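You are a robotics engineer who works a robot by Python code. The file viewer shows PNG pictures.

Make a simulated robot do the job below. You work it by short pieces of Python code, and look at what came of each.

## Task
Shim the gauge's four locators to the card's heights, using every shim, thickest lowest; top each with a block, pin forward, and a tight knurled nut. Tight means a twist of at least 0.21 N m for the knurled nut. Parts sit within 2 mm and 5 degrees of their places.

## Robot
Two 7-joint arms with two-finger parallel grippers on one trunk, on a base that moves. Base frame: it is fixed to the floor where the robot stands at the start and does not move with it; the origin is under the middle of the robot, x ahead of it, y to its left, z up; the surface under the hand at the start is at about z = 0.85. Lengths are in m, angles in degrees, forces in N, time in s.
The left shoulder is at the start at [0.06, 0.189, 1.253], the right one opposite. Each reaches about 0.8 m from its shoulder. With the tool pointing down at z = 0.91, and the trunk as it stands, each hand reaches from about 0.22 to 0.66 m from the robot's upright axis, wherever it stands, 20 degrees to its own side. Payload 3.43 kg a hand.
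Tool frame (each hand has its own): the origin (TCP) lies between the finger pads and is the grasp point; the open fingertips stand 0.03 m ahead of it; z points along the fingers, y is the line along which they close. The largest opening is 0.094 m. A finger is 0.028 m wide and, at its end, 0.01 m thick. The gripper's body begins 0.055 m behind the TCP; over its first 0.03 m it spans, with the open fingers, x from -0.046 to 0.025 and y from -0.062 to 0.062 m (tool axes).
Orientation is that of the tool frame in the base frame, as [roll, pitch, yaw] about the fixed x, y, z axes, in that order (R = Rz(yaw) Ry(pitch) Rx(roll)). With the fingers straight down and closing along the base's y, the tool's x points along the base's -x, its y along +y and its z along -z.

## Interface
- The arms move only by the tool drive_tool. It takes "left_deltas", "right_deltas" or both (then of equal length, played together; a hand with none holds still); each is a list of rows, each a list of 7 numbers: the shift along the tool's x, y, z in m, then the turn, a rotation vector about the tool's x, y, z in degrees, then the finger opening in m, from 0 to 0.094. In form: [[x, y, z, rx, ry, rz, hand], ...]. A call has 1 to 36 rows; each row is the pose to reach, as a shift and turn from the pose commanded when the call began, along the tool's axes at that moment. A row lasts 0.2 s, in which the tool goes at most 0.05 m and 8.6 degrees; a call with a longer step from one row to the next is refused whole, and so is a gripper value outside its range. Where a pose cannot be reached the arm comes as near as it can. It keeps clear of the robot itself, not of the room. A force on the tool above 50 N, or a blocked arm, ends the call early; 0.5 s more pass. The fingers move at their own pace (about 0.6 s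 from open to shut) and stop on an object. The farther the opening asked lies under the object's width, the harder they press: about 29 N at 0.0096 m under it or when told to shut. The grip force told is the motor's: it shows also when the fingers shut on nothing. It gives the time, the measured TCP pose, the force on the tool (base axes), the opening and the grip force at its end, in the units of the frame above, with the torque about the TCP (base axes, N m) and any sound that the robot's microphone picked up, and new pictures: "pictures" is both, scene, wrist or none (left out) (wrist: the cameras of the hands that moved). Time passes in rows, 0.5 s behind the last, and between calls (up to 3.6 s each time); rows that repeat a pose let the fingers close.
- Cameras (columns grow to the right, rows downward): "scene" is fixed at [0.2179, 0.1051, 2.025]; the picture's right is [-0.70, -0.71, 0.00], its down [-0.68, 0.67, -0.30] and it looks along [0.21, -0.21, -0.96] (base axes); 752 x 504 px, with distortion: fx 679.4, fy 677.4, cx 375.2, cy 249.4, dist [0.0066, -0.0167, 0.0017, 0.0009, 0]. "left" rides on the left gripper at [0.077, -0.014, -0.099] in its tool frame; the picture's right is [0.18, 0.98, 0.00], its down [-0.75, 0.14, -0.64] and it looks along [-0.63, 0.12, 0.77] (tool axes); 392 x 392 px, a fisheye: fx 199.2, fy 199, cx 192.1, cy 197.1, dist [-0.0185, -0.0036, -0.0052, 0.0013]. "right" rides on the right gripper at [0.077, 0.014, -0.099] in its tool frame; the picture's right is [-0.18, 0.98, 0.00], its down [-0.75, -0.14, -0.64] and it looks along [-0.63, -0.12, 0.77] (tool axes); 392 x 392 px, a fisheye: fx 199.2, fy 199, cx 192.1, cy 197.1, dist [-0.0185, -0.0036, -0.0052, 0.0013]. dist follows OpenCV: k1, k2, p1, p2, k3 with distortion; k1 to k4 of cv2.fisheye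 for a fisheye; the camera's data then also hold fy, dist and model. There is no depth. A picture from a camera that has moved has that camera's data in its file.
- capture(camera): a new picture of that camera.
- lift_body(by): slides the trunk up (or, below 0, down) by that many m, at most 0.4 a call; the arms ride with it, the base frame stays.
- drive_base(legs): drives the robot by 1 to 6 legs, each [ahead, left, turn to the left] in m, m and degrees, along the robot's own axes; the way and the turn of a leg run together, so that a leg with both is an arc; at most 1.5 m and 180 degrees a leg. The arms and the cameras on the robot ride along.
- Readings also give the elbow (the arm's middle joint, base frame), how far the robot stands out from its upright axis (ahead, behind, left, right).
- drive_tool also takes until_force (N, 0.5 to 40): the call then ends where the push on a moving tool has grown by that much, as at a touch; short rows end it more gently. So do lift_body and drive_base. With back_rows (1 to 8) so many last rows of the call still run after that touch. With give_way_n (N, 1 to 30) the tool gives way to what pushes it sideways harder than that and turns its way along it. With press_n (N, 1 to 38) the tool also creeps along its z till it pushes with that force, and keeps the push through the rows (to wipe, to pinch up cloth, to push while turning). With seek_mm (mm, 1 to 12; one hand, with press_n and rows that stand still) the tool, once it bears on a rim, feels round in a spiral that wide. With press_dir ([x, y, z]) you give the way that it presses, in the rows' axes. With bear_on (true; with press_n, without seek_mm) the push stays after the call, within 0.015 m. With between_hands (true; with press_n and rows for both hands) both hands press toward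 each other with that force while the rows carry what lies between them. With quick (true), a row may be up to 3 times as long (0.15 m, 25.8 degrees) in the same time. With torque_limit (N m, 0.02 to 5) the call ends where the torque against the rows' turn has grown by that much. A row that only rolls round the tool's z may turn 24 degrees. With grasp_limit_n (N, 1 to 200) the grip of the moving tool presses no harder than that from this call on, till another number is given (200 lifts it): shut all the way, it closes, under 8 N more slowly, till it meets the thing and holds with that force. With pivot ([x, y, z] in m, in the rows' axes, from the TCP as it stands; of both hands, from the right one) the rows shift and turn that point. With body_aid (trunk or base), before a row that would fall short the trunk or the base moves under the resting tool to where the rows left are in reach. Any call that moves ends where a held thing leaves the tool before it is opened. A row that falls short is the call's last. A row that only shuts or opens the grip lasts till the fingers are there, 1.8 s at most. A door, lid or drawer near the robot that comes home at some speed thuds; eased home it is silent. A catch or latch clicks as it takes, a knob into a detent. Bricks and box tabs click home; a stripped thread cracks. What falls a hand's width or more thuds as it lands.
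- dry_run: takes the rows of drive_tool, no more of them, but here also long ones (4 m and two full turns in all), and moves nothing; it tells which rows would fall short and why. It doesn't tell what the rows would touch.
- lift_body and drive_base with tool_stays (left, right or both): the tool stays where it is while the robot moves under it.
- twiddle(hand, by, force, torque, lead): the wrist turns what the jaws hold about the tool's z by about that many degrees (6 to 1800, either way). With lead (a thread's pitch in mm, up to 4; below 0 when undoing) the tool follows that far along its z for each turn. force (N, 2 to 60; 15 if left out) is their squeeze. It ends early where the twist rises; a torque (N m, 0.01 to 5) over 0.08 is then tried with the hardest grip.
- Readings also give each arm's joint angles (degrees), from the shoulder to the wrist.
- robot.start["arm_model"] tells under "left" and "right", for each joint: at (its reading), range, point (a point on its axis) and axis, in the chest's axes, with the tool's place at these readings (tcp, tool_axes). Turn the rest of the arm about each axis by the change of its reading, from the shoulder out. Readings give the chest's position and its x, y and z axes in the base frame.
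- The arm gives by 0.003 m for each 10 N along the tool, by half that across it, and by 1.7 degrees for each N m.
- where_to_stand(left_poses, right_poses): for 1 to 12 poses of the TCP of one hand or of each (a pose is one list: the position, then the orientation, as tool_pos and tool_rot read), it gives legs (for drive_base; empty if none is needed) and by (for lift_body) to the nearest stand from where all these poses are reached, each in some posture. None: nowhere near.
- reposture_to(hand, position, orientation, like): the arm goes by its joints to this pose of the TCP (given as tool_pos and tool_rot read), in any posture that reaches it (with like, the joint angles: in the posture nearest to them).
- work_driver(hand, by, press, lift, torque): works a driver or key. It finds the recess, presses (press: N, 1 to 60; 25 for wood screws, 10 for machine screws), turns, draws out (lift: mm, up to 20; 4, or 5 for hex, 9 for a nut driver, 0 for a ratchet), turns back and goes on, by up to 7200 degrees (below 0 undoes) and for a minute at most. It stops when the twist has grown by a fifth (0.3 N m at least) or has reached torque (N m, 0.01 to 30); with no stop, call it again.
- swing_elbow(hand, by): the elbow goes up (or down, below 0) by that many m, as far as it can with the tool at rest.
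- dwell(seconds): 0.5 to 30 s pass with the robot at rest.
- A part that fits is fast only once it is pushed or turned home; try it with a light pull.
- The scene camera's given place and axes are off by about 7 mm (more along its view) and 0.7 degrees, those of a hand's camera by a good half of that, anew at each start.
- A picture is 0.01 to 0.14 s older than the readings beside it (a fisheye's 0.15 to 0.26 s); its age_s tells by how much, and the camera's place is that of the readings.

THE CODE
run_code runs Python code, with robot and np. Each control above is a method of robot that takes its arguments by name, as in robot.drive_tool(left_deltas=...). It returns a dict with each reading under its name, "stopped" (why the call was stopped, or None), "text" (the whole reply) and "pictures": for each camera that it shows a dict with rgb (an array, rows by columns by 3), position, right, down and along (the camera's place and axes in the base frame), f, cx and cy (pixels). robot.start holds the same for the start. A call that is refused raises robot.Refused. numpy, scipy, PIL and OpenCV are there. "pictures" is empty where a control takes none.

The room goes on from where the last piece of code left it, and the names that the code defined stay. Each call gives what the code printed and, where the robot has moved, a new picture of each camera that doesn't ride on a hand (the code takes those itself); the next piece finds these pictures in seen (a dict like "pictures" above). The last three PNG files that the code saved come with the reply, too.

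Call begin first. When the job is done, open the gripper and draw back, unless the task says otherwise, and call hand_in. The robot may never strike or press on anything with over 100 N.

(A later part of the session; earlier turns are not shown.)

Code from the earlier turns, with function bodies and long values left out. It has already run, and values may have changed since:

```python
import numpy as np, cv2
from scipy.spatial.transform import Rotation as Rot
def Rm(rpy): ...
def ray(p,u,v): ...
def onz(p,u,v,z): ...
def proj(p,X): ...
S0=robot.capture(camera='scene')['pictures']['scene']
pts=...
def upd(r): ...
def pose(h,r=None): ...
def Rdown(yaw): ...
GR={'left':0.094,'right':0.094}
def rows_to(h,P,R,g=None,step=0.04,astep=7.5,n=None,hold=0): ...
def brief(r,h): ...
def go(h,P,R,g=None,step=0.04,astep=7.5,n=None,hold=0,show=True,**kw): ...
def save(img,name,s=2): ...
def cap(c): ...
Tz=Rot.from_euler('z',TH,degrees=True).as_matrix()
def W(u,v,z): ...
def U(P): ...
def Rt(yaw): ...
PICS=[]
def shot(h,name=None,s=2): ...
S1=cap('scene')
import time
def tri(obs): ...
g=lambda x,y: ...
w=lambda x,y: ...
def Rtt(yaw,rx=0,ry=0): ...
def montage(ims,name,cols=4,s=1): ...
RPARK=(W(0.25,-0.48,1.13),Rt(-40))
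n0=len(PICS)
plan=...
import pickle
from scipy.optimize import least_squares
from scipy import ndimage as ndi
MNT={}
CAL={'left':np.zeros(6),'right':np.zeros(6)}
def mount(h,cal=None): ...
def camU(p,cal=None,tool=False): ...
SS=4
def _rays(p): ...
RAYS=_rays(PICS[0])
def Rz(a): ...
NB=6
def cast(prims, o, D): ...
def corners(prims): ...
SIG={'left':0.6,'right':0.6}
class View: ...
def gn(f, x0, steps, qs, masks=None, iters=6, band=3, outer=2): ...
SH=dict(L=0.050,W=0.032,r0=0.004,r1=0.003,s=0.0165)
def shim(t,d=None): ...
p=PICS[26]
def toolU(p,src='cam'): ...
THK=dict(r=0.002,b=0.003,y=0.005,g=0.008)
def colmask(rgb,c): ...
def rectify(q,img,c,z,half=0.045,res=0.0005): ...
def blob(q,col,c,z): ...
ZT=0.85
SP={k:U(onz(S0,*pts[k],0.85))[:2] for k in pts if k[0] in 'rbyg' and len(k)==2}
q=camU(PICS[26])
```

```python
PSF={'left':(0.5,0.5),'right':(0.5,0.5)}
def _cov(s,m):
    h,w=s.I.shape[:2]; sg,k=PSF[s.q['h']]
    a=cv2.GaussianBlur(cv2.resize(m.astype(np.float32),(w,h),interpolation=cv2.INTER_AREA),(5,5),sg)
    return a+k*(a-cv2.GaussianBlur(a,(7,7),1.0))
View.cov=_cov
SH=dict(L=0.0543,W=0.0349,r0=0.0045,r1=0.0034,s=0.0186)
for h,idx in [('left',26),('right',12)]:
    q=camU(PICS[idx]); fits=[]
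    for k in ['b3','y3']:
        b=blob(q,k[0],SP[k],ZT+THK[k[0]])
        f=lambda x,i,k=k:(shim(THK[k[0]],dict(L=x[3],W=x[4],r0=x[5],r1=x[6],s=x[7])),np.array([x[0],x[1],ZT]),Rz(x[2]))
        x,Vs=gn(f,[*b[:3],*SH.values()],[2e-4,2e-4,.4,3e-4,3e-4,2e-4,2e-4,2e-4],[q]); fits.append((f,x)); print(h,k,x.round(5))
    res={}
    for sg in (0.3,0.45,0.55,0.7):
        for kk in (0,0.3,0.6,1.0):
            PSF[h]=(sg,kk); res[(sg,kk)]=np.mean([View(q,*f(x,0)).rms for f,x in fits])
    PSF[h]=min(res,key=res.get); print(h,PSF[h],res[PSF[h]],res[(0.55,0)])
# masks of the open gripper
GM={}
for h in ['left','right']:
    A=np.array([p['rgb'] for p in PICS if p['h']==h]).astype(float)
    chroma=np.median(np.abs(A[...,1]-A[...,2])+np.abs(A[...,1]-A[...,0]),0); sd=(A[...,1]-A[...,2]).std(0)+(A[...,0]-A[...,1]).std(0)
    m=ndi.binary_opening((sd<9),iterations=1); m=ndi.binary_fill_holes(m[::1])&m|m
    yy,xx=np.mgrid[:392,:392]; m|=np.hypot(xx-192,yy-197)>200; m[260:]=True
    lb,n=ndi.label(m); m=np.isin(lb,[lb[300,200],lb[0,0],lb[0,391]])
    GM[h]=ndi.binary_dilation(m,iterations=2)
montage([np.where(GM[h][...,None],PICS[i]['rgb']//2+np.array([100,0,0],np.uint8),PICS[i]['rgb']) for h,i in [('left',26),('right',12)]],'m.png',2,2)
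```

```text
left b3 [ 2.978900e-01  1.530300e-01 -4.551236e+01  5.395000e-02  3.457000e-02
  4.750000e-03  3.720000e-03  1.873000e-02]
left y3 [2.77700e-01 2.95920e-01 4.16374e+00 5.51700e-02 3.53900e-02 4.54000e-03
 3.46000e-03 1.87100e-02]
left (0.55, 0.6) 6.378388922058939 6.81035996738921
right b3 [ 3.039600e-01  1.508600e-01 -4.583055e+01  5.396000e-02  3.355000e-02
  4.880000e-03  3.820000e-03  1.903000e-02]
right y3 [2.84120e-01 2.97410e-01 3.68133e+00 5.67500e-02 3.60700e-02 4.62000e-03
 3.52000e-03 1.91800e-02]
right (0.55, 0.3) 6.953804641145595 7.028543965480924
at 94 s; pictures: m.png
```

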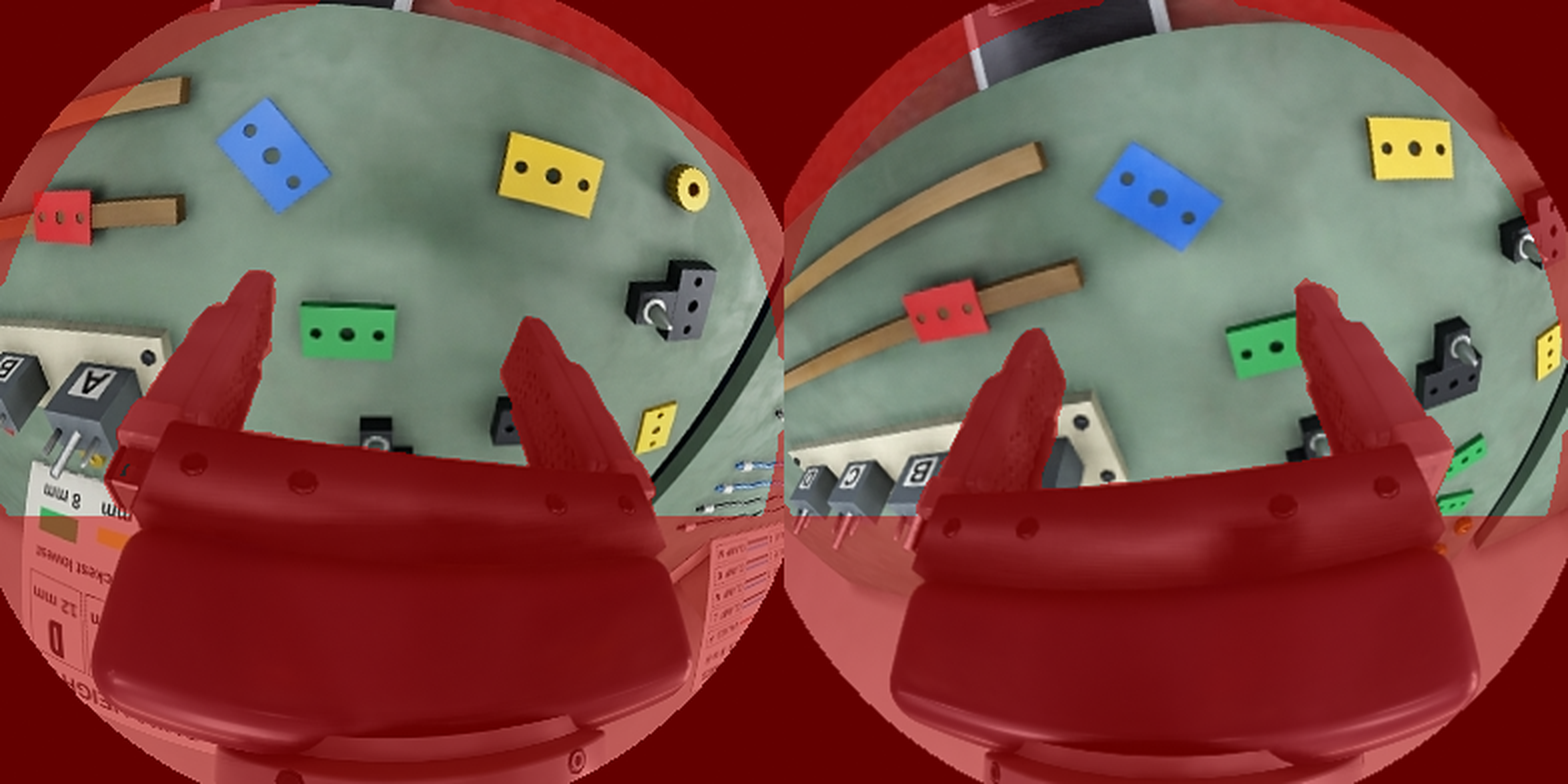

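```python
SH=dict(L=0.0545,W=0.0350,r0=0.0046,r1=0.0035,s=0.0187)
ZB={k:ZT for k in SP}; ZB['r3']=ZT+0.01
SP['r3']=np.array([0.326,0.012])
def fitshim(q,col,x0,zb,mask=None,outer=2):
    th=THK[col]
    # x: top-centre u,v, yaw, scale
    def f(x,i):
        d={k:v*x[3] for k,v in SH.items()}
        return shim(th,d),np.array([x[0],x[1],zb]),Rz(x[2])
    x,Vs=gn(f,[*x0[:3],1.0],[2e-4,2e-4,.4,0.008],[q],[mask],outer=outer)
    return x,Vs[0],f
OBS=[]; t0=time.time()
for i,p in enumerate(PICS):
    if i<2: continue
    q=camU(p)
    for k in ['b3','y3','g3','r3','y2','r1','r2','y1','g2']:
        c=np.array([*SP[k],ZB[k]]); 
        if np.linalg.norm(c-q['position'])>0.36: continue
        uv=proj(q,c+np.array([[a,b,0] for a in (-.02,0,.02) for b in (-.02,0,.02)]))
        if (uv<3).any() or (uv>388).any() or GM[p['h']][uv[:,1].astype(int),uv[:,0].astype(int)].any(): continue
        b=blob(q,k[0],SP[k],ZB[k]+THK[k[0]])
        if b is None or not(1750<b[3]<2250): continue
        x,V,f=fitshim(q,k[0],b,ZB[k],GM[p['h']],outer=1)
        if V.frac<0.97: continue
        top=np.array([x[0],x[1],ZB[k]+THK[k[0]]]); e=Rz(x[2])[:,1]*SH['s']*x[3]
        OBS.append(dict(i=i,k=k,uv=proj(q,np.array([top,top+e,top-e])),x=x,rms=V.rms))
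print(len(OBS),time.time()-t0)
for k in SP:
    X=np.array([o['x'] for o in OBS if o['k']==k])
    if len(X): print(k,len(X),X.mean(0).round(4),X.std(0).round(4))
```

```text
102 19.56245183944702
b3 27 [  0.3016   0.1506 -45.6988   0.9952] [0.0035 0.0033 0.2519 0.0086]
g2 1 [ 0.5602  0.412  32.4556  1.0036] [0. 0. 0. 0.]
g3 24 [0.4002 0.2052 7.269  1.0085] [0.0043 0.0032 0.2343 0.0108]
y1 2 [  0.4386   0.4862 -62.7017   1.016 ] [1.000e-04 1.400e-03 1.167e-01 2.000e-04]
y2 7 [0.5628 0.0814 6.24   1.0287] [0.0048 0.001  0.2918 0.0128]
y3 17 [0.2815 0.2945 3.9817 1.0171] [0.0036 0.0041 0.1875 0.0102]
r1 3 [ 0.5577  0.1625 72.6394  0.994 ] [0.0059 0.0014 0.1266 0.0113]
r2 4 [  0.5663  -0.2118 -29.4137   0.9887] [0.0035 0.0013 0.2414 0.0093]
r3 17 [ 0.3325  0.0093 -4.8883  1.0019] [0.0033 0.0015 0.2773 0.0156]
at 94 s; pictures: none, as the robot has not moved
```

```python
keys=sorted({o['k'] for o in OBS}); imgs=sorted({o['i'] for o in OBS})
def bundle(src,perimg=None):
    x0=[0]*12
    for k in keys:
        X=np.array([o['x'] for o in OBS if o['k']==k]); x0+=[*np.median(X,0)[:2],ZB[k]+THK[k[0]],np.median(X,0)[2]]
    x0+=[SH['s']]; nb=len(x0)
    if perimg: x0+=[0]*(6*len(imgs))
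    TU={}
    for i in imgs:
        t,R=toolU(PICS[i])
        if src=='tool': t=Tz.T@PICS[i]['tp']; R=Tz.T@PICS[i]['tR']
        if src=='avg': t=(t+Tz.T@PICS[i]['tp'])/2
        TU[i]=(t,R)
    def F(x):
        e=[]; mo={'left':mount('left',x[:6]),'right':mount('right',x[6:12])}; Q={}
        for n,i in enumerate(imgs):
            p=PICS[i]; t,R=TU[i]; Rc,tc=mo[p['h']]
            if perimg:
                d=x[nb+6*n:nb+6*n+6]; t=t+d[:3]; R=Rot.from_rotvec(d[3:]).as_matrix()@R
            q=dict(p); q['position']=t+R@tc; q['right'],q['down'],q['along']=(R@Rc).T; Q[i]=q
        for o in OBS:
            j=12+4*keys.index(o['k']); c=x[j:j+3]; d=Rz(x[j+3])[:,1]*x[nb-1]
            r=proj(Q[o['i']],np.array([c,c+d,c-d]))-o['uv']
            e+=[r[0],(r[1]-r[2])/2]
        e=np.concatenate(e)/0.12
        if perimg: e=np.r_[e,(x[nb:].reshape(-1,6)/np.array([perimg[0]]*3+[np.radians(perimg[1])]*3)).ravel()]
        return e
    s=least_squares(F,np.array(x0,float),loss='soft_l1',f_scale=2,x_scale='jac',max_nfev=15)
    e=s.fun[:4*len(OBS)].reshape(-1,4)*0.12
    print(src,perimg,'rms px',np.sqrt((e**2).mean(0)).round(3))
    print(' L',(s.x[:3]*1e3).round(2),np.degrees(s.x[3:6]).round(2),' R',(s.x[6:9]*1e3).round(2),np.degrees(s.x[9:12]).round(2),'s',s.x[nb-1].round(5))
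    print(' z',{k:round(s.x[12+4*n+2]-THK[k[0]],4) for n,k in enumerate(keys)})
    if perimg: print(' dev',(s.x[nb:].reshape(-1,6).std(0)*np.array([1e3]*3+[57.3]*3)).round(3))
    return s
for src in ['cam','tool','avg']: s=bundle(src)
```

```text
cam None rms px [0.455 0.568 0.111 0.082]
 L [-3.03 -2.03 -1.16] [ 0.11 -0.7   0.06]  R [-0.33 -0.86  0.53] [ 0.22  0.04 -0.16] s 0.01888
 z {'b3': np.float64(0.8489), 'g2': np.float64(0.8557), 'g3': np.float64(0.8496), 'r1': np.float64(0.8479), 'r2': np.float64(0.848), 'r3': np.float64(0.861), 'y1': np.float64(0.851), 'y2': np.float64(0.8495), 'y3': np.float64(0.8506)}
tool None rms px [0.49  0.355 0.125 0.09 ]
 L [-3.08 -1.42 -2.5 ] [ 0.19 -0.55  0.33]  R [ 0.25 -0.77  0.16] [0.19 0.05 0.08] s 0.01898
 z {'b3': np.float64(0.8485), 'g2': np.float64(0.8528), 'g3': np.float64(0.8495), 'r1': np.float64(0.8506), 'r2': np.float64(0.85), 'r3': np.float64(0.8605), 'y1': np.float64(0.8517), 'y2': np.float64(0.8504), 'y3': np.float64(0.8484)}
avg None rms px [0.32  0.42  0.114 0.083]
 L [-3.27 -1.77 -1.79] [ 0.17 -0.6   0.22]  R [-0.07 -0.78  0.36] [ 0.23  0.04 -0.02] s 0.01891
 z {'b3': np.float64(0.849), 'g2': np.float64(0.8544), 'g3': np.float64(0.8497), 'r1': np.float64(0.8488), 'r2': np.float64(0.849), 'r3': np.float64(0.861), 'y1': np.float64(0.8511), 'y2': np.float64(0.8503), 'y3': np.float64(0.8498)}
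at 94 s; pictures: none, as the robot has not moved
```

```python
t0=time.time()
s=bundle('avg',(0.0004,0.1)); print(time.time()-t0)
nb=12+4*len(keys)+1
print((s.x[nb:].reshape(-1,6)*np.array([1e3]*3+[57.3]*3)).round(2))
for i in imgs[:12]:
    t,R=toolU(PICS[i]); print(i,((t-Tz.T@PICS[i]['tp'])*1e3).round(2),Rot.from_matrix(R.T@Tz.T@PICS[i]['tR']).as_rotvec(degrees=True).round(2))
```

```text
avg (0.0004, 0.1) rms px [0.089 0.094 0.116 0.086]
 L [-2.61 -0.86 -1.77] [ 0.14 -0.43  0.15]  R [ 0.18 -0.13  0.55] [ 0.05  0.03 -0.08] s 0.01891
 z {'b3': np.float64(0.849), 'g2': np.float64(0.853), 'g3': np.float64(0.8497), 'r1': np.float64(0.85), 'r2': np.float64(0.8493), 'r3': np.float64(0.8603), 'y1': np.float64(0.8518), 'y2': np.float64(0.8494), 'y3': np.float64(0.85)}
 dev [0.791 0.743 0.384 0.108 0.108 0.071]
17.060847997665405
[[ 0.14  0.04  0.14 -0.01 -0.04  0.02]
 [-0.03 -0.48 -0.3  -0.19  0.02 -0.03]
 [-0.67 -0.35 -0.18 -0.06  0.15 -0.06]
 [-0.03  0.25  0.09  0.06 -0.01  0.04]
 [-0.71  0.37 -0.53  0.01  0.2  -0.03]
 [-1.04  0.06 -0.14 -0.03  0.08  0.14]
 [ 0.24  0.23 -0.41  0.01 -0.09  0.01]
 [-0.46 -0.01 -0.31 -0.03  0.09  0.02]
 [-0.43 -0.05 -0.05 -0.06  0.07  0.  ]
 [-0.56  0.09 -0.41 -0.07  0.01  0.03]
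 [ 0.07  0.44  0.03  0.08 -0.02  0.08]
 [-0.04  1.38  0.85  0.19 -0.06  0.03]
 [-0.15  2.17  0.04  0.19  0.02  0.11]
 [ 0.27  0.49  0.11  0.1  -0.06 -0.01]
 [ 0.35  0.05  0.19 -0.03 -0.09  0.06]
 [-0.28  0.2  -0.26 -0.01  0.06  0.03]
 [-1.95  0.82 -0.38  0.1   0.27 -0.  ]
 [-2.98  0.2   0.09 -0.22  0.16  0.03]
 [-0.95  0.48  0.03  0.09  0.23  0.05]
 [-0.34 -0.26 -0.11 -0.04  0.07 -0.08]
 [-0.52  0.32 -0.33  0.05  0.14  0.13]
 [ 0.05 -0.33  0.13 -0.05 -0.    0.2 ]
 [ 0.5   0.16  0.12  0.13 -0.09 -0.1 ]
 [-0.01 -0.18  0.18 -0.03  0.03 -0.09]
 [ 0.8   1.2  -0.32  0.2  -0.03  0.09]
 [ 0.28  2.45  0.71  0.12  0.01  0.09]
 [-0.53  2.43  0.01  0.25  0.08 -0.04]
 [ 0.22  1.44  0.31  0.27 -0.03 -0.07]
 [ 0.69  0.48 -0.36  0.15 -0.11 -0.04]
 [ 0.56 -0.03 -0.62  0.03 -0.1  -0.08]
 [-0.18 -0.31  0.12 -0.04  0.03  0.02]
 [-1.15 -0.46  0.66 -0.02  0.07 -0.04]
 [-1.87  1.09 -0.32  0.16  0.24 -0.15]
 [-0.02 -0.06  1.02  0.   -0.03 -0.  ]
 [ 0.98 -0.36  0.79 -0.03 -0.14  0.05]
 [ 0.55  0.29  0.3   0.08 -0.17  0.01]
 [ 0.5  -0.05 -0.12 -0.02 -0.11 -0.03]
 [ 0.27  0.49  0.15  0.1  -0.08  0.06]]
2 [-1.25  0.55  0.17] [ 0.03 -0.04 -0.08]
3 [-0.45 -1.24  0.78] [ 0.02 -0.14  0.02]
4 [ 0.28  0.12 -0.36] [0.13 0.05 0.2 ]
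6 [ 1.34 -1.08  0.14] [0.02 0.05 0.01]
7 [-0.16  1.45 -1.46] [ 0.14 -0.02 -0.14]
8 [-0.29  1.26  0.61] [-0.02  0.04 -0.03]
9 [ 0.99 -0.2  -0.76] [ 0.04 -0.01  0.11]
10 [1.09 1.38 0.19] [0.03 0.11 0.02]
11 [0.1  0.22 1.22] [-0.03  0.02 -0.02]
12 [0.99 0.46 1.29] [-0.03 -0.1   0.01]
13 [ 0.22 -0.04 -1.15] [ 0.06  0.04 -0.  ]
14 [ 1.01  0.34 -1.22] [-0.05  0.1   0.05]
at 94 s; pictures: none, as the robot has not moved
```

```python
_ls=least_squares
class _S: pass
def gnls(F,x0,n=5,**kw):
    x=np.array(x0,float)
    for it in range(n):
        e=F(x); J=np.array([(F(x+1e-6*np.eye(len(x))[j])-e)/1e-6 for j in range(len(x))]).T
        w=1/np.sqrt(np.sqrt(1+(e/3)**2)) if it>1 else np.ones_like(e)
        sc=np.linalg.norm(J,axis=0)+1e-12
        x=x-np.linalg.lstsq(J/sc*w[:,None],e*w,rcond=None)[0]/sc
    s=_S(); s.x=x; s.fun=F(x); s.jac=J; return s
least_squares=gnls
for src in ['cam','tool','avg']: s=bundle(src)
s=bundle('avg',(0.0004,0.07))
print((s.x[nb:].reshape(-1,6)*np.array([1e3]*3+[57.3]*3)).round(2))
C=np.linalg.inv(s.jac.T@s.jac); print(np.sqrt(np.diag(C))[:12]*np.array([1e3]*3+[57.3]*3+[1e3]*3+[57.3]*3))
least_squares=_ls
```

```text
cam None rms px [0.435 0.562 0.115 0.084]
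 L [-2.46 -3.27 -1.2 ] [-0.12 -0.81 -0.02]  R [-0.01 -0.99  0.77] [ 0.2  -0.02 -0.18] s 0.01889
 z {'b3': np.float64(0.8488), 'g2': np.float64(0.8524), 'g3': np.float64(0.8495), 'r1': np.float64(0.8472), 'r2': np.float64(0.8479), 'r3': np.float64(0.8608), 'y1': np.float64(0.8527), 'y2': np.float64(0.8488), 'y3': np.float64(0.8507)}
tool None rms px [0.446 0.335 0.113 0.086]
 L [-3.3  -1.88 -3.59] [ 0.13 -0.51  0.38]  R [ 0.35 -0.12 -0.99] [0.34 0.05 0.2 ] s 0.01899
 z {'b3': np.float64(0.8494), 'g2': np.float64(0.8511), 'g3': np.float64(0.8504), 'r1': np.float64(0.8493), 'r2': np.float64(0.8502), 'r3': np.float64(0.8615), 'y1': np.float64(0.8566), 'y2': np.float64(0.852), 'y3': np.float64(0.8498)}
avg None rms px [0.317 0.41  0.113 0.083]
 L [-2.8  -2.69 -1.95] [-0.01 -0.69  0.18]  R [-0.11 -0.53  0.19] [ 0.28  0.06 -0.01] s 0.01892
 z {'b3': np.float64(0.8491), 'g2': np.float64(0.8517), 'g3': np.float64(0.8498), 'r1': np.float64(0.848), 'r2': np.float64(0.8488), 'r3': np.float64(0.8611), 'y1': np.float64(0.8541), 'y2': np.float64(0.8501), 'y3': np.float64(0.85)}
avg (0.0004, 0.07) rms px [0.074 0.069 0.11  0.082]
 L [-3.21 -3.25 -2.35] [-0.13 -0.6   0.2 ]  R [ 0.83 -0.48  0.35] [ 0.3  -0.13 -0.04] s 0.01893
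 z {'b3': np.float64(0.8493), 'g2': np.float64(0.8514), 'g3': np.float64(0.8499), 'r1': np.float64(0.8496), 'r2': np.float64(0.8479), 'r3': np.float64(0.8612), 'y1': np.float64(0.854), 'y2': np.float64(0.8501), 'y3': np.float64(0.8504)}
 dev [0.397 0.346 0.299 0.045 0.03  0.042]
[[ 0.39  0.3   0.19  0.02 -0.05  0.04]
 [ 0.25 -0.46 -0.18 -0.07 -0.02 -0.04]
 [-0.4  -0.46 -0.11 -0.04  0.04 -0.03]
 [-0.13 -0.36 -0.15 -0.03  0.02 -0.02]
 [-0.07  0.39 -0.16  0.02  0.01 -0.02]
 [-0.61  0.13  0.16  0.01  0.05  0.09]
 [ 0.01  0.07 -0.5  -0.01  0.01  0.  ]
 [ 0.01  0.07 -0.13 -0.    0.   -0.02]
 [ 0.06  0.01  0.14  0.    0.   -0.04]
 [ 0.27 -0.04 -0.2   0.   -0.01 -0.01]
 [ 0.06  0.1  -0.08 -0.01  0.    0.05]
 [-0.37  0.23  0.54  0.03  0.02 -0.02]
 [-0.15  0.13 -0.   -0.01  0.01  0.07]
 [-0.1  -0.09 -0.01 -0.01  0.02 -0.03]
 [ 0.63  0.04  0.23 -0.01 -0.05 -0.  ]
 [ 0.18  0.45  0.04  0.04  0.   -0.01]
 [-0.69  0.72 -0.23  0.05  0.05 -0.03]
 [-1.01 -0.83  0.39 -0.2   0.03  0.01]
 [-0.3   0.74  0.12  0.07  0.03  0.04]
 [-0.85 -0.4   0.1  -0.05  0.07 -0.04]
 [-0.45 -0.07 -0.23 -0.    0.04 -0.02]
 [ 0.9  -0.29  0.25 -0.01 -0.04  0.03]
 [ 0.16  0.15  0.19  0.05 -0.02 -0.06]
 [-0.39 -0.15 -0.15 -0.02  0.02 -0.05]
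 [-0.12  0.19 -0.08  0.    0.02  0.11]
 [ 0.09 -0.23  0.37  0.    0.    0.09]
 [ 0.35 -0.01 -0.41  0.   -0.03  0.04]
 [-0.16 -0.09  0.08 -0.01  0.02 -0.03]
 [ 0.11 -0.18 -0.83 -0.02 -0.02 -0.05]
 [ 0.2  -0.05 -0.18 -0.03 -0.03  0.01]
 [ 0.27  0.1  -0.12 -0.   -0.03  0.02]
 [ 0.59 -0.27  0.31 -0.   -0.06 -0.04]
 [ 0.21  0.43 -0.51  0.05 -0.02 -0.07]
 [-0.08 -0.08  0.8  -0.01 -0.01 -0.  ]
 [ 0.56 -0.76  0.29 -0.06 -0.05  0.02]
 [ 0.13  0.23  0.09  0.02 -0.02  0.01]
 [ 0.08 -0.25 -0.12 -0.03 -0.02  0.01]
 [ 0.14  0.54  0.07  0.05 -0.02  0.03]]
[0.33945272 0.29825612 0.7157717  0.05776235 0.07033991 0.05028261
 0.30436192 0.26480235 0.71726969 0.05027337 0.06182402 0.05080215]
at 94 s; pictures: none, as the robot has not moved
```

```python
CAL['left']=s.x[:6].copy(); CAL['right']=s.x[6:12].copy()
DEV={i:s.x[nb+6*n:nb+6*n+6] for n,i in enumerate(imgs)}
SHP={k:s.x[12+4*n:16+4*n].copy() for n,k in enumerate(keys)}; print({k:v.round(4) for k,v in SHP.items()})
for i in DEV: PICS[i]['dev']=DEV[i]
def toolU(p):
    Rc=Rot.from_matrix(np.stack([p['right'],p['down'],p['along']],1)).as_matrix()
    R=Rc@MNT[p['h']][0].T
    t=(p['position']-R@MNT[p['h']][1]+p['tp'])/2
    R=Rot.from_matrix([R,p['tR']]).mean().as_matrix()
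    t,R=Tz.T@t,Tz.T@R
    if 'dev' in p: t=t+p['dev'][:3]; R=Rot.from_rotvec(p['dev'][3:]).as_matrix()@R
    return t,R
SH=dict(L=0.0550,W=0.0352,r0=0.00465,r1=0.00355,s=0.019)
w3=lambda x,y:((x+.5)/3-.5,(y+.5)/3-.5)
qa,qb=camU(PICS[2]),camU(PICS[3])
for n,a,b in [('B fr',(626,374),(482,274)),('B fl',(772,361),(635,247)),('B br',(641,451),(504,359)),('studB',(724,441),(566,321)),('studA',(992,420),(899,290)),('A fr',(893,357),(784,230)),('A fl',(996,351),(913,225)),('A bottom fr',(847,316),(747,216)),('A dowel',(1012,405),(931,282)),('plate fl',(977,265),(900,160))]:
    X,e=tri([(qa,*w3(*a)),(qb,*w3(*b))]); print(n,X.round(4),e)
r=go('left',W(0.33,0.35,1.10),Rt(20),show=False)
r=go('right',W(0.40,-0.15,1.10),Rt(0),show=False)
n0=len(PICS)
for P,yaw in [((0.46,-0.08,1.01),0),((0.43,-0.08,1.01),0),((0.46,-0.08,1.01),50),((0.46,-0.08,1.01),-50)]:
    r=go('right',W(*P),Rt(yaw),hold=3); p=shot('right')
montage([p['rgb'][40:220,100:300] for p in PICS[n0:]],'m.png',2,4)
```

```text
{'b3': array([  0.3031,   0.1491,   0.8523, -45.7982]), 'g2': array([ 0.5674,  0.4088,  0.8594, 32.367 ]), 'g3': array([0.4029, 0.2032, 0.8579, 7.215 ]), 'r1': array([ 0.5611,  0.1631,  0.8516, 72.7603]), 'r2': array([  0.5699,  -0.2148,   0.8499, -29.4598]), 'r3': array([ 0.3343,  0.0071,  0.8632, -4.9039]), 'y1': array([  0.4442,   0.481 ,   0.859 , -62.7167]), 'y2': array([0.5645, 0.0799, 0.8551, 6.266 ]), 'y3': array([0.2833, 0.2941, 0.8554, 3.8425])}
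B fr [ 0.4528 -0.1134  0.9093] [array([ 0., -0.]), array([-0.,  0.])]
B fl [ 0.4518 -0.0558  0.9178] [array([-0.2,  0.2]), array([ 0.2, -0.3])]
B br [ 0.4882 -0.1125  0.9109] [array([-0.2,  0.3]), array([ 0.2, -0.3])]
studB [ 0.4684 -0.0833  0.9496] [array([-0.1,  0.1]), array([ 0.1, -0.1])]
studA [0.4662 0.0278 0.9552] [array([-0.2,  0.1]), array([ 0.2, -0.1])]
A fr [ 0.4503 -0.003   0.9232] [array([ 0.7, -0.5]), array([-0.7,  0.6])]
A fl [0.447  0.0494 0.9261] [array([ 0.5, -0.3]), array([-0.6,  0.4])]
A bottom fr [ 4.492e-01 -8.000e-04  8.664e-01] [array([-0.,  0.]), array([ 0., -0.])]
A dowel [0.4659 0.0483 0.9425] [array([-0.1,  0. ]), array([ 0.1, -0.1])]
plate fl [0.4201 0.0793 0.8654] [array([ 0.3, -0.2]), array([-0.3,  0.2])]
right t 99.7 pos [0.3269, -0.3322, 1.0097] rot [179.9, 0.0, 144.4] F [-0.8, 0.4, -0.5] T [-0.01, 0.01, 0.03] w 0.0939 gf 0.0 stop None
right t 100.8 pos [0.3034, -0.3158, 1.01] rot [179.9, 0.1, 144.4] F [-1.4, 0.6, -0.3] T [0.02, -0.02, -0.01] w 0.0939 gf 0.1 stop None
right t 103.2 pos [0.3274, -0.3367, 1.0107] rot [179.9, 0.2, -165.9] F [-0.6, -0.1, -0.2] T [0.02, 0.01, 0.0] w 0.0939 gf 0.1 stop None
right t 106.6 pos [0.3239, -0.3339, 1.0098] rot [179.9, 0.1, 94.2] F [-1.1, 0.4, -0.9] T [-0.01, 0.0, -0.04] w 0.0939 gf 0.1 stop None
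at 107 s; pictures: scene, m.png
```

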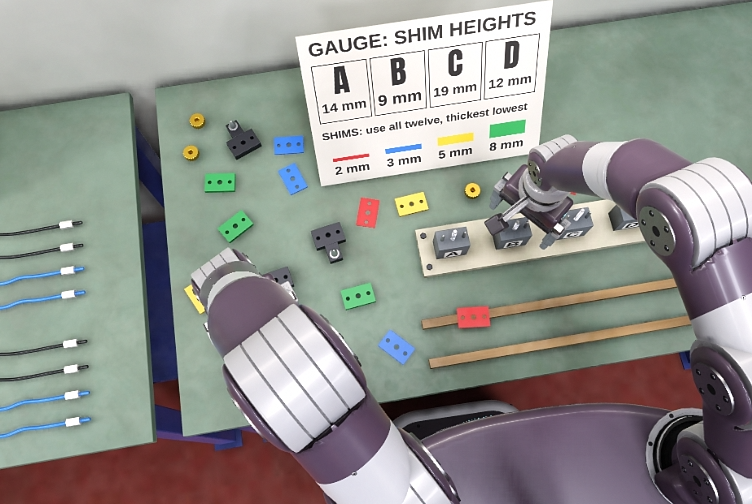

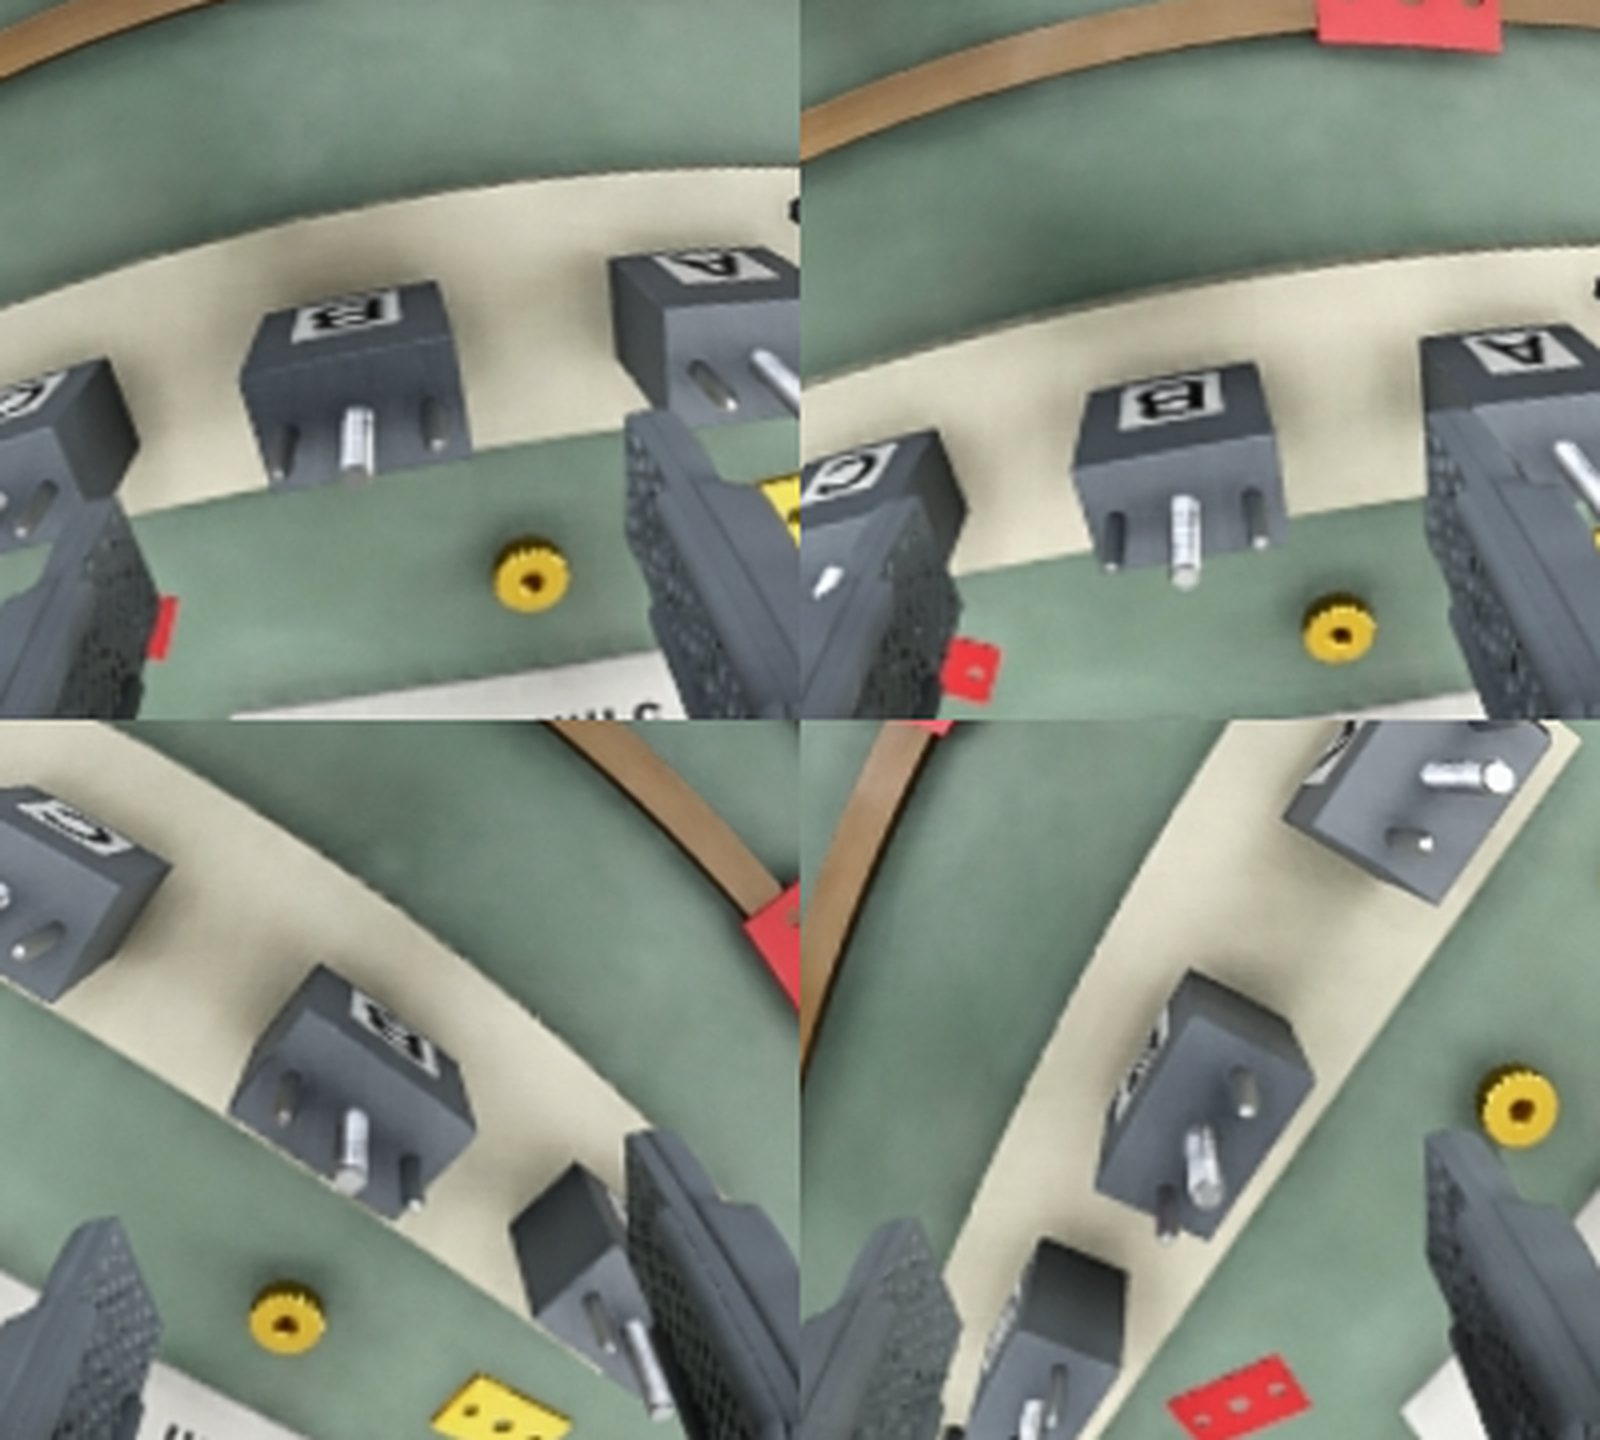

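```python
RD=dict(L=0.055,W=0.035,H=0.050,rs=0.004,hs=0.037,rd=0.003,hd=0.024,s=0.019)
def riser(d):  # origin at the top face's centre
    P=[('box',(-d['W']/2,-d['L']/2,-d['H']),(d['W']/2,d['L']/2,0),[]),('cyl',0,0,0,d['hs'],d['rs'],d['rs'])]
    for sg in (1,-1):
        P+=[('cyl',0,sg*d['s'],0,d['hd']-0.004,d['rd'],d['rd'],3),('cyl',0,sg*d['s'],d['hd']-0.004,d['hd'],d['rd'],d['rd']*0.45,1)]
    return P
def polymask(q,X,dil=2):
    X=np.array(X); Y=np.concatenate([np.linspace(X[i],X[(i+1)%len(X)],6) for i in range(len(X))])
    m=np.zeros((392,392),np.uint8); cv2.fillPoly(m,[np.round(proj(q,Y)).astype(np.int32)],1)
    return ndi.binary_dilation(m>0,iterations=dil) if dil else m>0
def labelmask(q,t,R):
    return polymask(q,np.array([[-0.018,a,b] for a,b in [(-.017,-.008),(.017,-.008),(.017,-.042),(-.017,-.042)]])@R.T+t,1)
ids=list(range(n0,n0+4)); qs=[camU(PICS[i]) for i in ids]
names=list(RD)
off=np.zeros((4,3))
def f(x,i): return riser(dict(zip(names,x[4:]))),x[:3]+off[i],Rz(x[3])
x=np.array([0.4695,-0.084,0.912,0,*RD.values()])
masks=[GM['right']|labelmask(q,x[:3],Rz(0)) for q in qs]
t0=time.time()
x,Vs=gn(f,x,[3e-4,3e-4,3e-4,.5]+[0]*8,qs,masks,outer=2); print(x.round(4),time.time()-t0)
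for rep in range(2):
    x,Vs=gn(f,x,[2e-4,2e-4,3e-4,.4,3e-4,3e-4,5e-4,2e-4,4e-4,2e-4,4e-4,2e-4],qs,masks,outer=1,iters=4); print(x.round(4),time.time()-t0)
    for i in range(4):
        y,_=gn(lambda y,j:(riser(dict(zip(names,x[4:]))),x[:3]+y,Rz(x[3])),off[i],[2e-4,2e-4,0],[qs[i]],[masks[i]],outer=1); off[i]=y
    x[:3]+=off.mean(0); off-=off.mean(0); print((off*1e3).round(2))
montage([V.res(*f(x,i),img=True) for i,V in enumerate(Vs)],'m.png',1,4)
```

```text
[ 0.469  -0.084   0.9174  1.3832  0.055   0.035   0.05    0.004   0.037
  0.003   0.024   0.019 ] 9.025693893432617
[ 0.4689 -0.084   0.9185  1.2156  0.0556  0.0352  0.0544  0.0039  0.0352
  0.0033  0.0229  0.019 ] 15.704297542572021
[[ 0.16 -0.36  0.  ]
 [-1.42  0.23  0.  ]
 [ 0.86  0.39  0.  ]
 [ 0.4  -0.26  0.  ]]
[ 0.4685 -0.0837  0.9188  1.2266  0.0557  0.0351  0.0554  0.0038  0.0334
  0.0032  0.0232  0.019 ] 24.68671178817749
[[ 0.08 -0.38  0.  ]
 [-1.38  0.24  0.  ]
 [ 0.89  0.39  0.  ]
 [ 0.42 -0.25  0.  ]]
at 107 s; pictures: m.png
```

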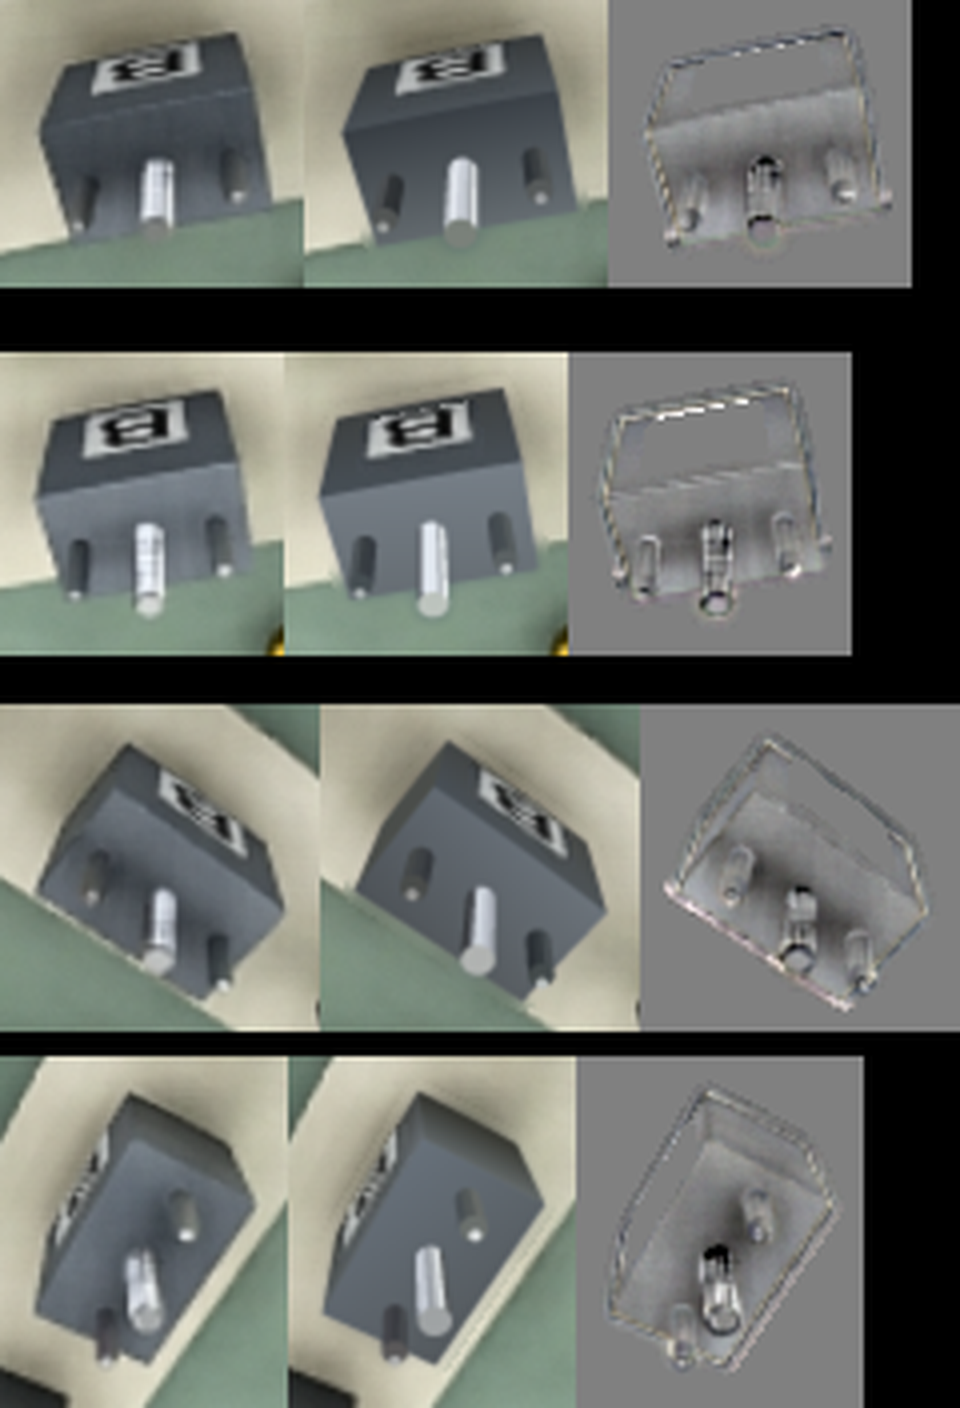

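```python
RD=dict(L=0.0555,W=0.0351,H=0.0555,rs=0.0039,hs=0.034,rd=0.0031,hd=0.0232,s=0.019)
def riser(d):
    P=[('box',(-d['W']/2,-d['L']/2,-d['H']),(d['W']/2,d['L']/2,0),[]),('cyl',0,0,0,d['hs']-0.002,d['rs'],d['rs']),('cyl',0,0,d['hs']-0.002,d['hs'],d['rs'],d['rs']*0.7,2)]
    for sg in (1,-1):
        P+=[('cyl',0,sg*d['s'],0,d['hd']-0.004,d['rd'],d['rd'],3),('cyl',0,sg*d['s'],d['hd']-0.004,d['hd'],d['rd'],d['rd']*0.45,1)]
    return P
def poseU(h,r=None):
    t,R=pose(h,r); return Tz.T@t,Tz.T@R
def RU(yaw): return Rdown(yaw)
def yawof(R): return np.degrees(np.arctan2(-R[1,0],-R[0,0]))
CMD={h:poseU(h) for h in ['left','right']}
def briefU(r,h,tag=''):
    t,R=poseU(h,r); tilt=np.degrees(R[:2,2])
    print(f"{tag}{h[0]} t={r['time_s']} P={(t*1e3).round(1)} yaw={yawof(R):.1f} tilt={tilt.round(1)} F={(Tz.T@np.array(r[h+'_ft_force'])).round(1)} T={(Tz.T@np.array(r[h+'_torque'])).round(2)} w={r[h+'_gripper_width']} gf={r[h+'_grasp_force']} stop={r['stopped']}")
def mkrows(h,way,step=0.04,astep=7.5,hold=0):
    p0,R0=CMD[h]; rows=[]; pa,Ra=p0,R0; 
    for (P,R,g) in way:
        P=np.array(P,float); rv=Rot.from_matrix(Ra.T@R).as_rotvec()
        N=max(1,int(np.ceil(max(np.linalg.norm(P-pa)/step,np.degrees(np.linalg.norm(rv))/astep)-1e-6)))
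        for i in range(1,N+1):
            Pi=pa+(P-pa)*i/N; Ri=Ra@Rot.from_rotvec(rv*i/N).as_matrix()
            rows.append([float(v) for v in [*(R0.T@(Pi-p0)),*Rot.from_matrix(R0.T@Ri).as_rotvec(degrees=True),g]])
        pa,Ra=P,R
    return rows+[rows[-1]]*hold
def mv(h,P=None,R=None,g=None,via=(),step=0.04,astep=7.5,hold=0,show=True,gain=None,check=False,**kw):
    p0,R0=CMD[h]; P=p0 if P is None else np.array(P,float); R=R0 if R is None else R; g=GR[h] if g is None else g
    rows=mkrows(h,[(a,b,g) for a,b in via]+[(P,R,g)],step,astep,hold)
    if check:
        t=robot.dry_run(**{h+'_deltas':rows})['text']
        if 'every row is in reach' not in t: raise RuntimeError(t)
    r=upd(robot.drive_tool(**{h+'_deltas':rows},**kw)); GR[h]=g
    t,Rr=poseU(h,r)
    if r['stopped'] or 'press_n' in kw or 'give_way_n' in kw: CMD[h]=(t,R if np.linalg.norm(Rot.from_matrix(R.T@Rr).as_rotvec())<0.012 else Rr)
    else:
        k=(0.3 if np.linalg.norm(P-p0)>0.06 else 0.) if gain is None else gain
        CMD[h]=(P+k*(t-P),Rot.from_rotvec(k*Rot.from_matrix(Rr@R.T).as_rotvec()).as_matrix()@R)
    if show: briefU(r,h)
    return r
def rel(h,d=(0,0,0),dyaw=0,**kw):
    return mv(h,CMD[h][0]+np.array(d,float),Rz(dyaw)@CMD[h][1],**kw)
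h='right'
mv(h,(0.455,-0.084,1.01),RU(0),hold=2)
tB=np.array([0.4685,-0.0837,0.9188])
for d in [(0,0,0),(0.0005,0,0),(0.0005,0,0),(0,0.0005,0),(0,0.001,0),(-0.001,0,0),(0,-0.0015,0),(0,0,0.02),(0,0,-0.02),(0,0,0)]:
    r=rel(h,d,hold=1,show=False); p=shot(h)
    Rc,tc=mount(h); t,R=CMD[h]; q=dict(p); q['position']=t+R@tc; q['Rc']=R@Rc; q['right'],q['down'],q['along']=q['Rc'].T
    y,Vs=gn(lambda y,j:(riser(RD),y[:3],Rz(y[3])),[*tB,1.2],[2e-4,2e-4,0,.4],[q],[GM[h]|labelmask(q,tB,Rz(0))],outer=1)
    print(d,'cmd-based riser',((y[:2]-tB[:2])*1e3).round(2),y[3].round(2),'| reading-cmd',((poseU(h)[0]-t)*1e3).round(1),((toolU(p)[0]-t)*1e3).round(1),Rot.from_matrix(toolU(p)[1]@R.T).as_rotvec(degrees=True).round(2))
```

```text
r t=108.5 P=[ 456.9  -82.7 1007.7] yaw=0.1 tilt=[-0.1  0.1] F=[0.2 0.2 0. ] T=[-0.    0.04  0.  ] w=0.0939 gf=0.0 stop=None
(0, 0, 0) cmd-based riser [ 0.36 -0.71] 1.21 | reading-cmd [ 1.9  1.3 -2.2] [ 1.7  0.9 -1.7] [-0.03  0.09 -0.02]
(0.0005, 0, 0) cmd-based riser [ 0.78 -0.71] 1.17 | reading-cmd [ 1.4  1.3 -2.2] [ 1.2  0.9 -1.7] [-0.03  0.09 -0.03]
(0.0005, 0, 0) cmd-based riser [ 0.75 -0.61] 1.46 | reading-cmd [ 1.9  1.3 -0.6] [1.4 1.1 0. ] [-0.05  0.11 -0.05]
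(0, 0.0005, 0) cmd-based riser [0.53 0.02] 1.35 | reading-cmd [ 1.4  0.6 -0.7] [ 1.2  0.8 -0.4] [-0.11  0.11 -0.08]
(0, 0.001, 0) cmd-based riser [0.18 0.01] 1.33 | reading-cmd [ 1.   1.4 -0.9] [ 0.9  1.  -0.5] [-0.08  0.13 -0.1 ]
(-0.001, 0, 0) cmd-based riser [-0.62 -0.85] 1.18 | reading-cmd [ 1.5  2.2 -0.6] [ 1.8  2.1 -0.4] [-0.07  0.13 -0.06]
(0, -0.0015, 0) cmd-based riser [ 0.15 -1.88] 1.39 | reading-cmd [0.4 0.8 0.5] [0.5 0.6 0.1] [-0.02  0.09 -0.07]
(0, 0, 0.02) cmd-based riser [ 1.4  -0.37] 1.99 | reading-cmd [ 1.3  0.8 -1. ] [ 0.3  0.3 -1. ] [-0.06  0.05 -0.03]
(0, 0, -0.02) cmd-based riser [-0.3  -0.17] 1.2 | reading-cmd [-0.3  0.   1. ] [0.1 0.2 0.9] [-0.09  0.12 -0.02]
(0, 0, 0) cmd-based riser [-0.04 -0.07] 1.33 | reading-cmd [-0.1  0.   1. ] [0.2 0.2 0.9] [-0.04  0.11 -0.02]
at 114 s; pictures: scene
```

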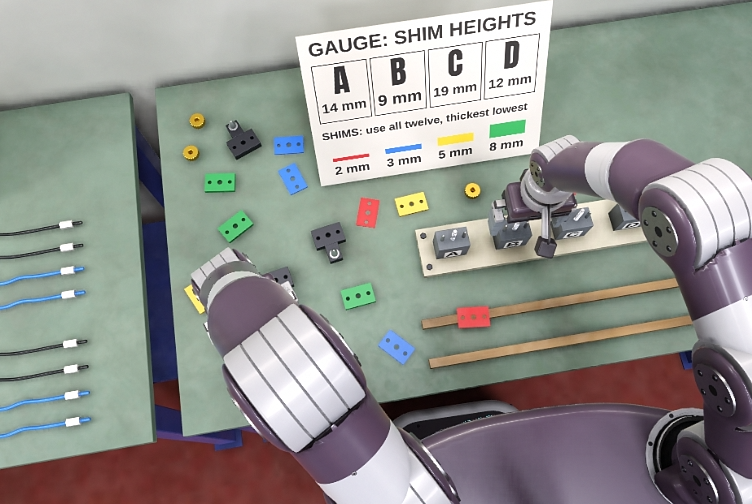

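```python
RIS={}
for name,v,hh in [('A',0.027,14),('B',-0.084,9),('C',-0.194,19),('D',-0.304,12)]:
    ids=[]
    for du,yaw in [(0,0),(0,40),(0,-40)]:
        mv(h,(0.455+du,v,1.025),RU(yaw),hold=2,show=False); shot(h); ids.append(len(PICS)-1)
    qs=[camU(PICS[i]) for i in ids]; t0=np.array([0.4685-(v+0.084)*0.022,v,0.9188])
    def f(x,i): return riser({**RD,'hs':x[4],'hd':x[5],'H':x[2]-0.8633}),x[:3],Rz(x[3])
    masks=[GM[h]|labelmask(q,t0,Rz(1.2)) for q in qs]
    x,Vs=gn(f,[*t0,1.3,0.025+hh/1e3,0.0142+hh/1e3],[3e-4,3e-4,3e-4,.5,0,0],qs,masks,outer=2,iters=4)
    x,Vs=gn(f,x,[2e-4,2e-4,3e-4,.4,5e-4,5e-4],qs,masks,outer=1,iters=4)
    RIS[name]=x; print(name,x.round(4),[round(float(V.rms),1) for V in Vs])
    if name in 'CD': montage([V.res(*f(x,i),img=True) for i,V in enumerate(Vs)],name+'.png',1,3)
# scene camera refit from the known shims
S1U=dict(S1); 
for k in ['position','right','down','along']: S1U[k]=Tz.T@S1[k]
def scam(x):
    q=dict(S1U); Rr=Rot.from_rotvec(x[3:]).as_matrix(); q['position']=S1U['position']+x[:3]
    for k in ['right','down','along']: q[k]=Rr@S1U[k]
    return q
uvs={}
for k in SP:
    m=ndi.binary_fill_holes(colmask(S1['rgb'],k[0])); lb,n=ndi.label(m); u,v=pts[k]; l=lb[v,u]
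    if l: uvs[k]=np.array(ndi.center_of_mass(lb==l))[::-1]
good=['b3','g3','r1','r2','r3','y2','y3']
sol=least_squares(lambda x:np.r_[np.concatenate([proj(scam(x),SHP[k][:3])[0]-uvs[k] for k in good])/0.3,x[:3]/0.008,x[3:]/0.012],np.zeros(6))
SC=scam(sol.x); print(sol.x.round(4),(sol.fun[:14]*.3).round(2))
for k in SP:
    b=blob({**SC,'rgb':S1['rgb']},k[0],onz(SC,*pts[k],ZB[k]+THK[k[0]]),ZB[k]+THK[k[0]]); print(k,np.round(b[:3],4))
    if k not in good: SHP[k]=np.array([b[0],b[1],ZT+THK[k[0]],b[2]])
bl,br=onz(SC,321.5,186,ZT),onz(SC,538.5,152.5,ZT); print('card bottom',bl,br)
e=(bl-br)/np.linalg.norm(bl-br)
for (u,v),b in [((295.5,36.5),bl),((552.5,0),br)]:
    d=ray(SC,u,v); o=SC['position']; print('top',o+d*((b-o)@e)/(d@e))
for k in ['n1','n2','n3','n4','k1','k2','k3']: print(k,onz(SC,*pts[k],0.864).round(4))
```

```text
A [0.4662 0.0262 0.9193 1.4137 0.0393 0.0283] [14.9, 14.5, 14.0]
B [ 0.4693 -0.0827  0.9193  1.3872  0.0332  0.0229] [11.1, 11.5, 15.3]
C [ 0.4708 -0.1935  0.9185  1.1788  0.0448  0.0328] [14.9, 13.4, 16.7]
D [ 0.4724 -0.3028  0.9197  1.1156  0.0369  0.0257] [13.0, 13.8, 18.4]
[-0.0017  0.0039  0.0167 -0.0031 -0.0073  0.0041] [ 0.    0.15 -0.14 -0.23 -0.05  0.12  0.12 -0.04  0.17  0.09 -0.18 -0.01
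  0.07 -0.1 ]
b1 [ 0.7214  0.2938 -4.4699]
b2 [  0.6496   0.2941 -70.4035]
b3 [  0.3034   0.1491 -45.648 ]
g1 [ 0.6592  0.4304 -6.586 ]
g2 [ 0.5679  0.4088 33.1035]
g3 [0.4021 0.203  7.1786]
y1 [  0.4455   0.4814 -62.8304]
y2 [0.5641 0.0797 8.7701]
y3 [0.2833 0.2942 3.1324]
r1 [ 0.5614  0.1629 71.9439]
r2 [  0.5692  -0.2138 -29.6908]
r3 [ 0.3348  0.0072 -3.3608]
card bottom [0.62747953 0.24134838 0.85      ] [ 0.63633377 -0.18117329  0.85      ]
top [0.73750447 0.24365402 1.16820353]
top [ 0.78957203 -0.17796207  1.10728943]
n1 [0.7943 0.4627 0.864 ]
n2 [0.7275 0.4786 0.864 ]
n3 [ 0.5725 -0.0366  0.864 ]
n4 [0.2524 0.3816 0.864 ]
k1 [0.732  0.3789 0.864 ]
k2 [0.5231 0.2412 0.864 ]
k3 [0.4502 0.346  0.864 ]
at 139 s; pictures: scene, C.png, D.png
```

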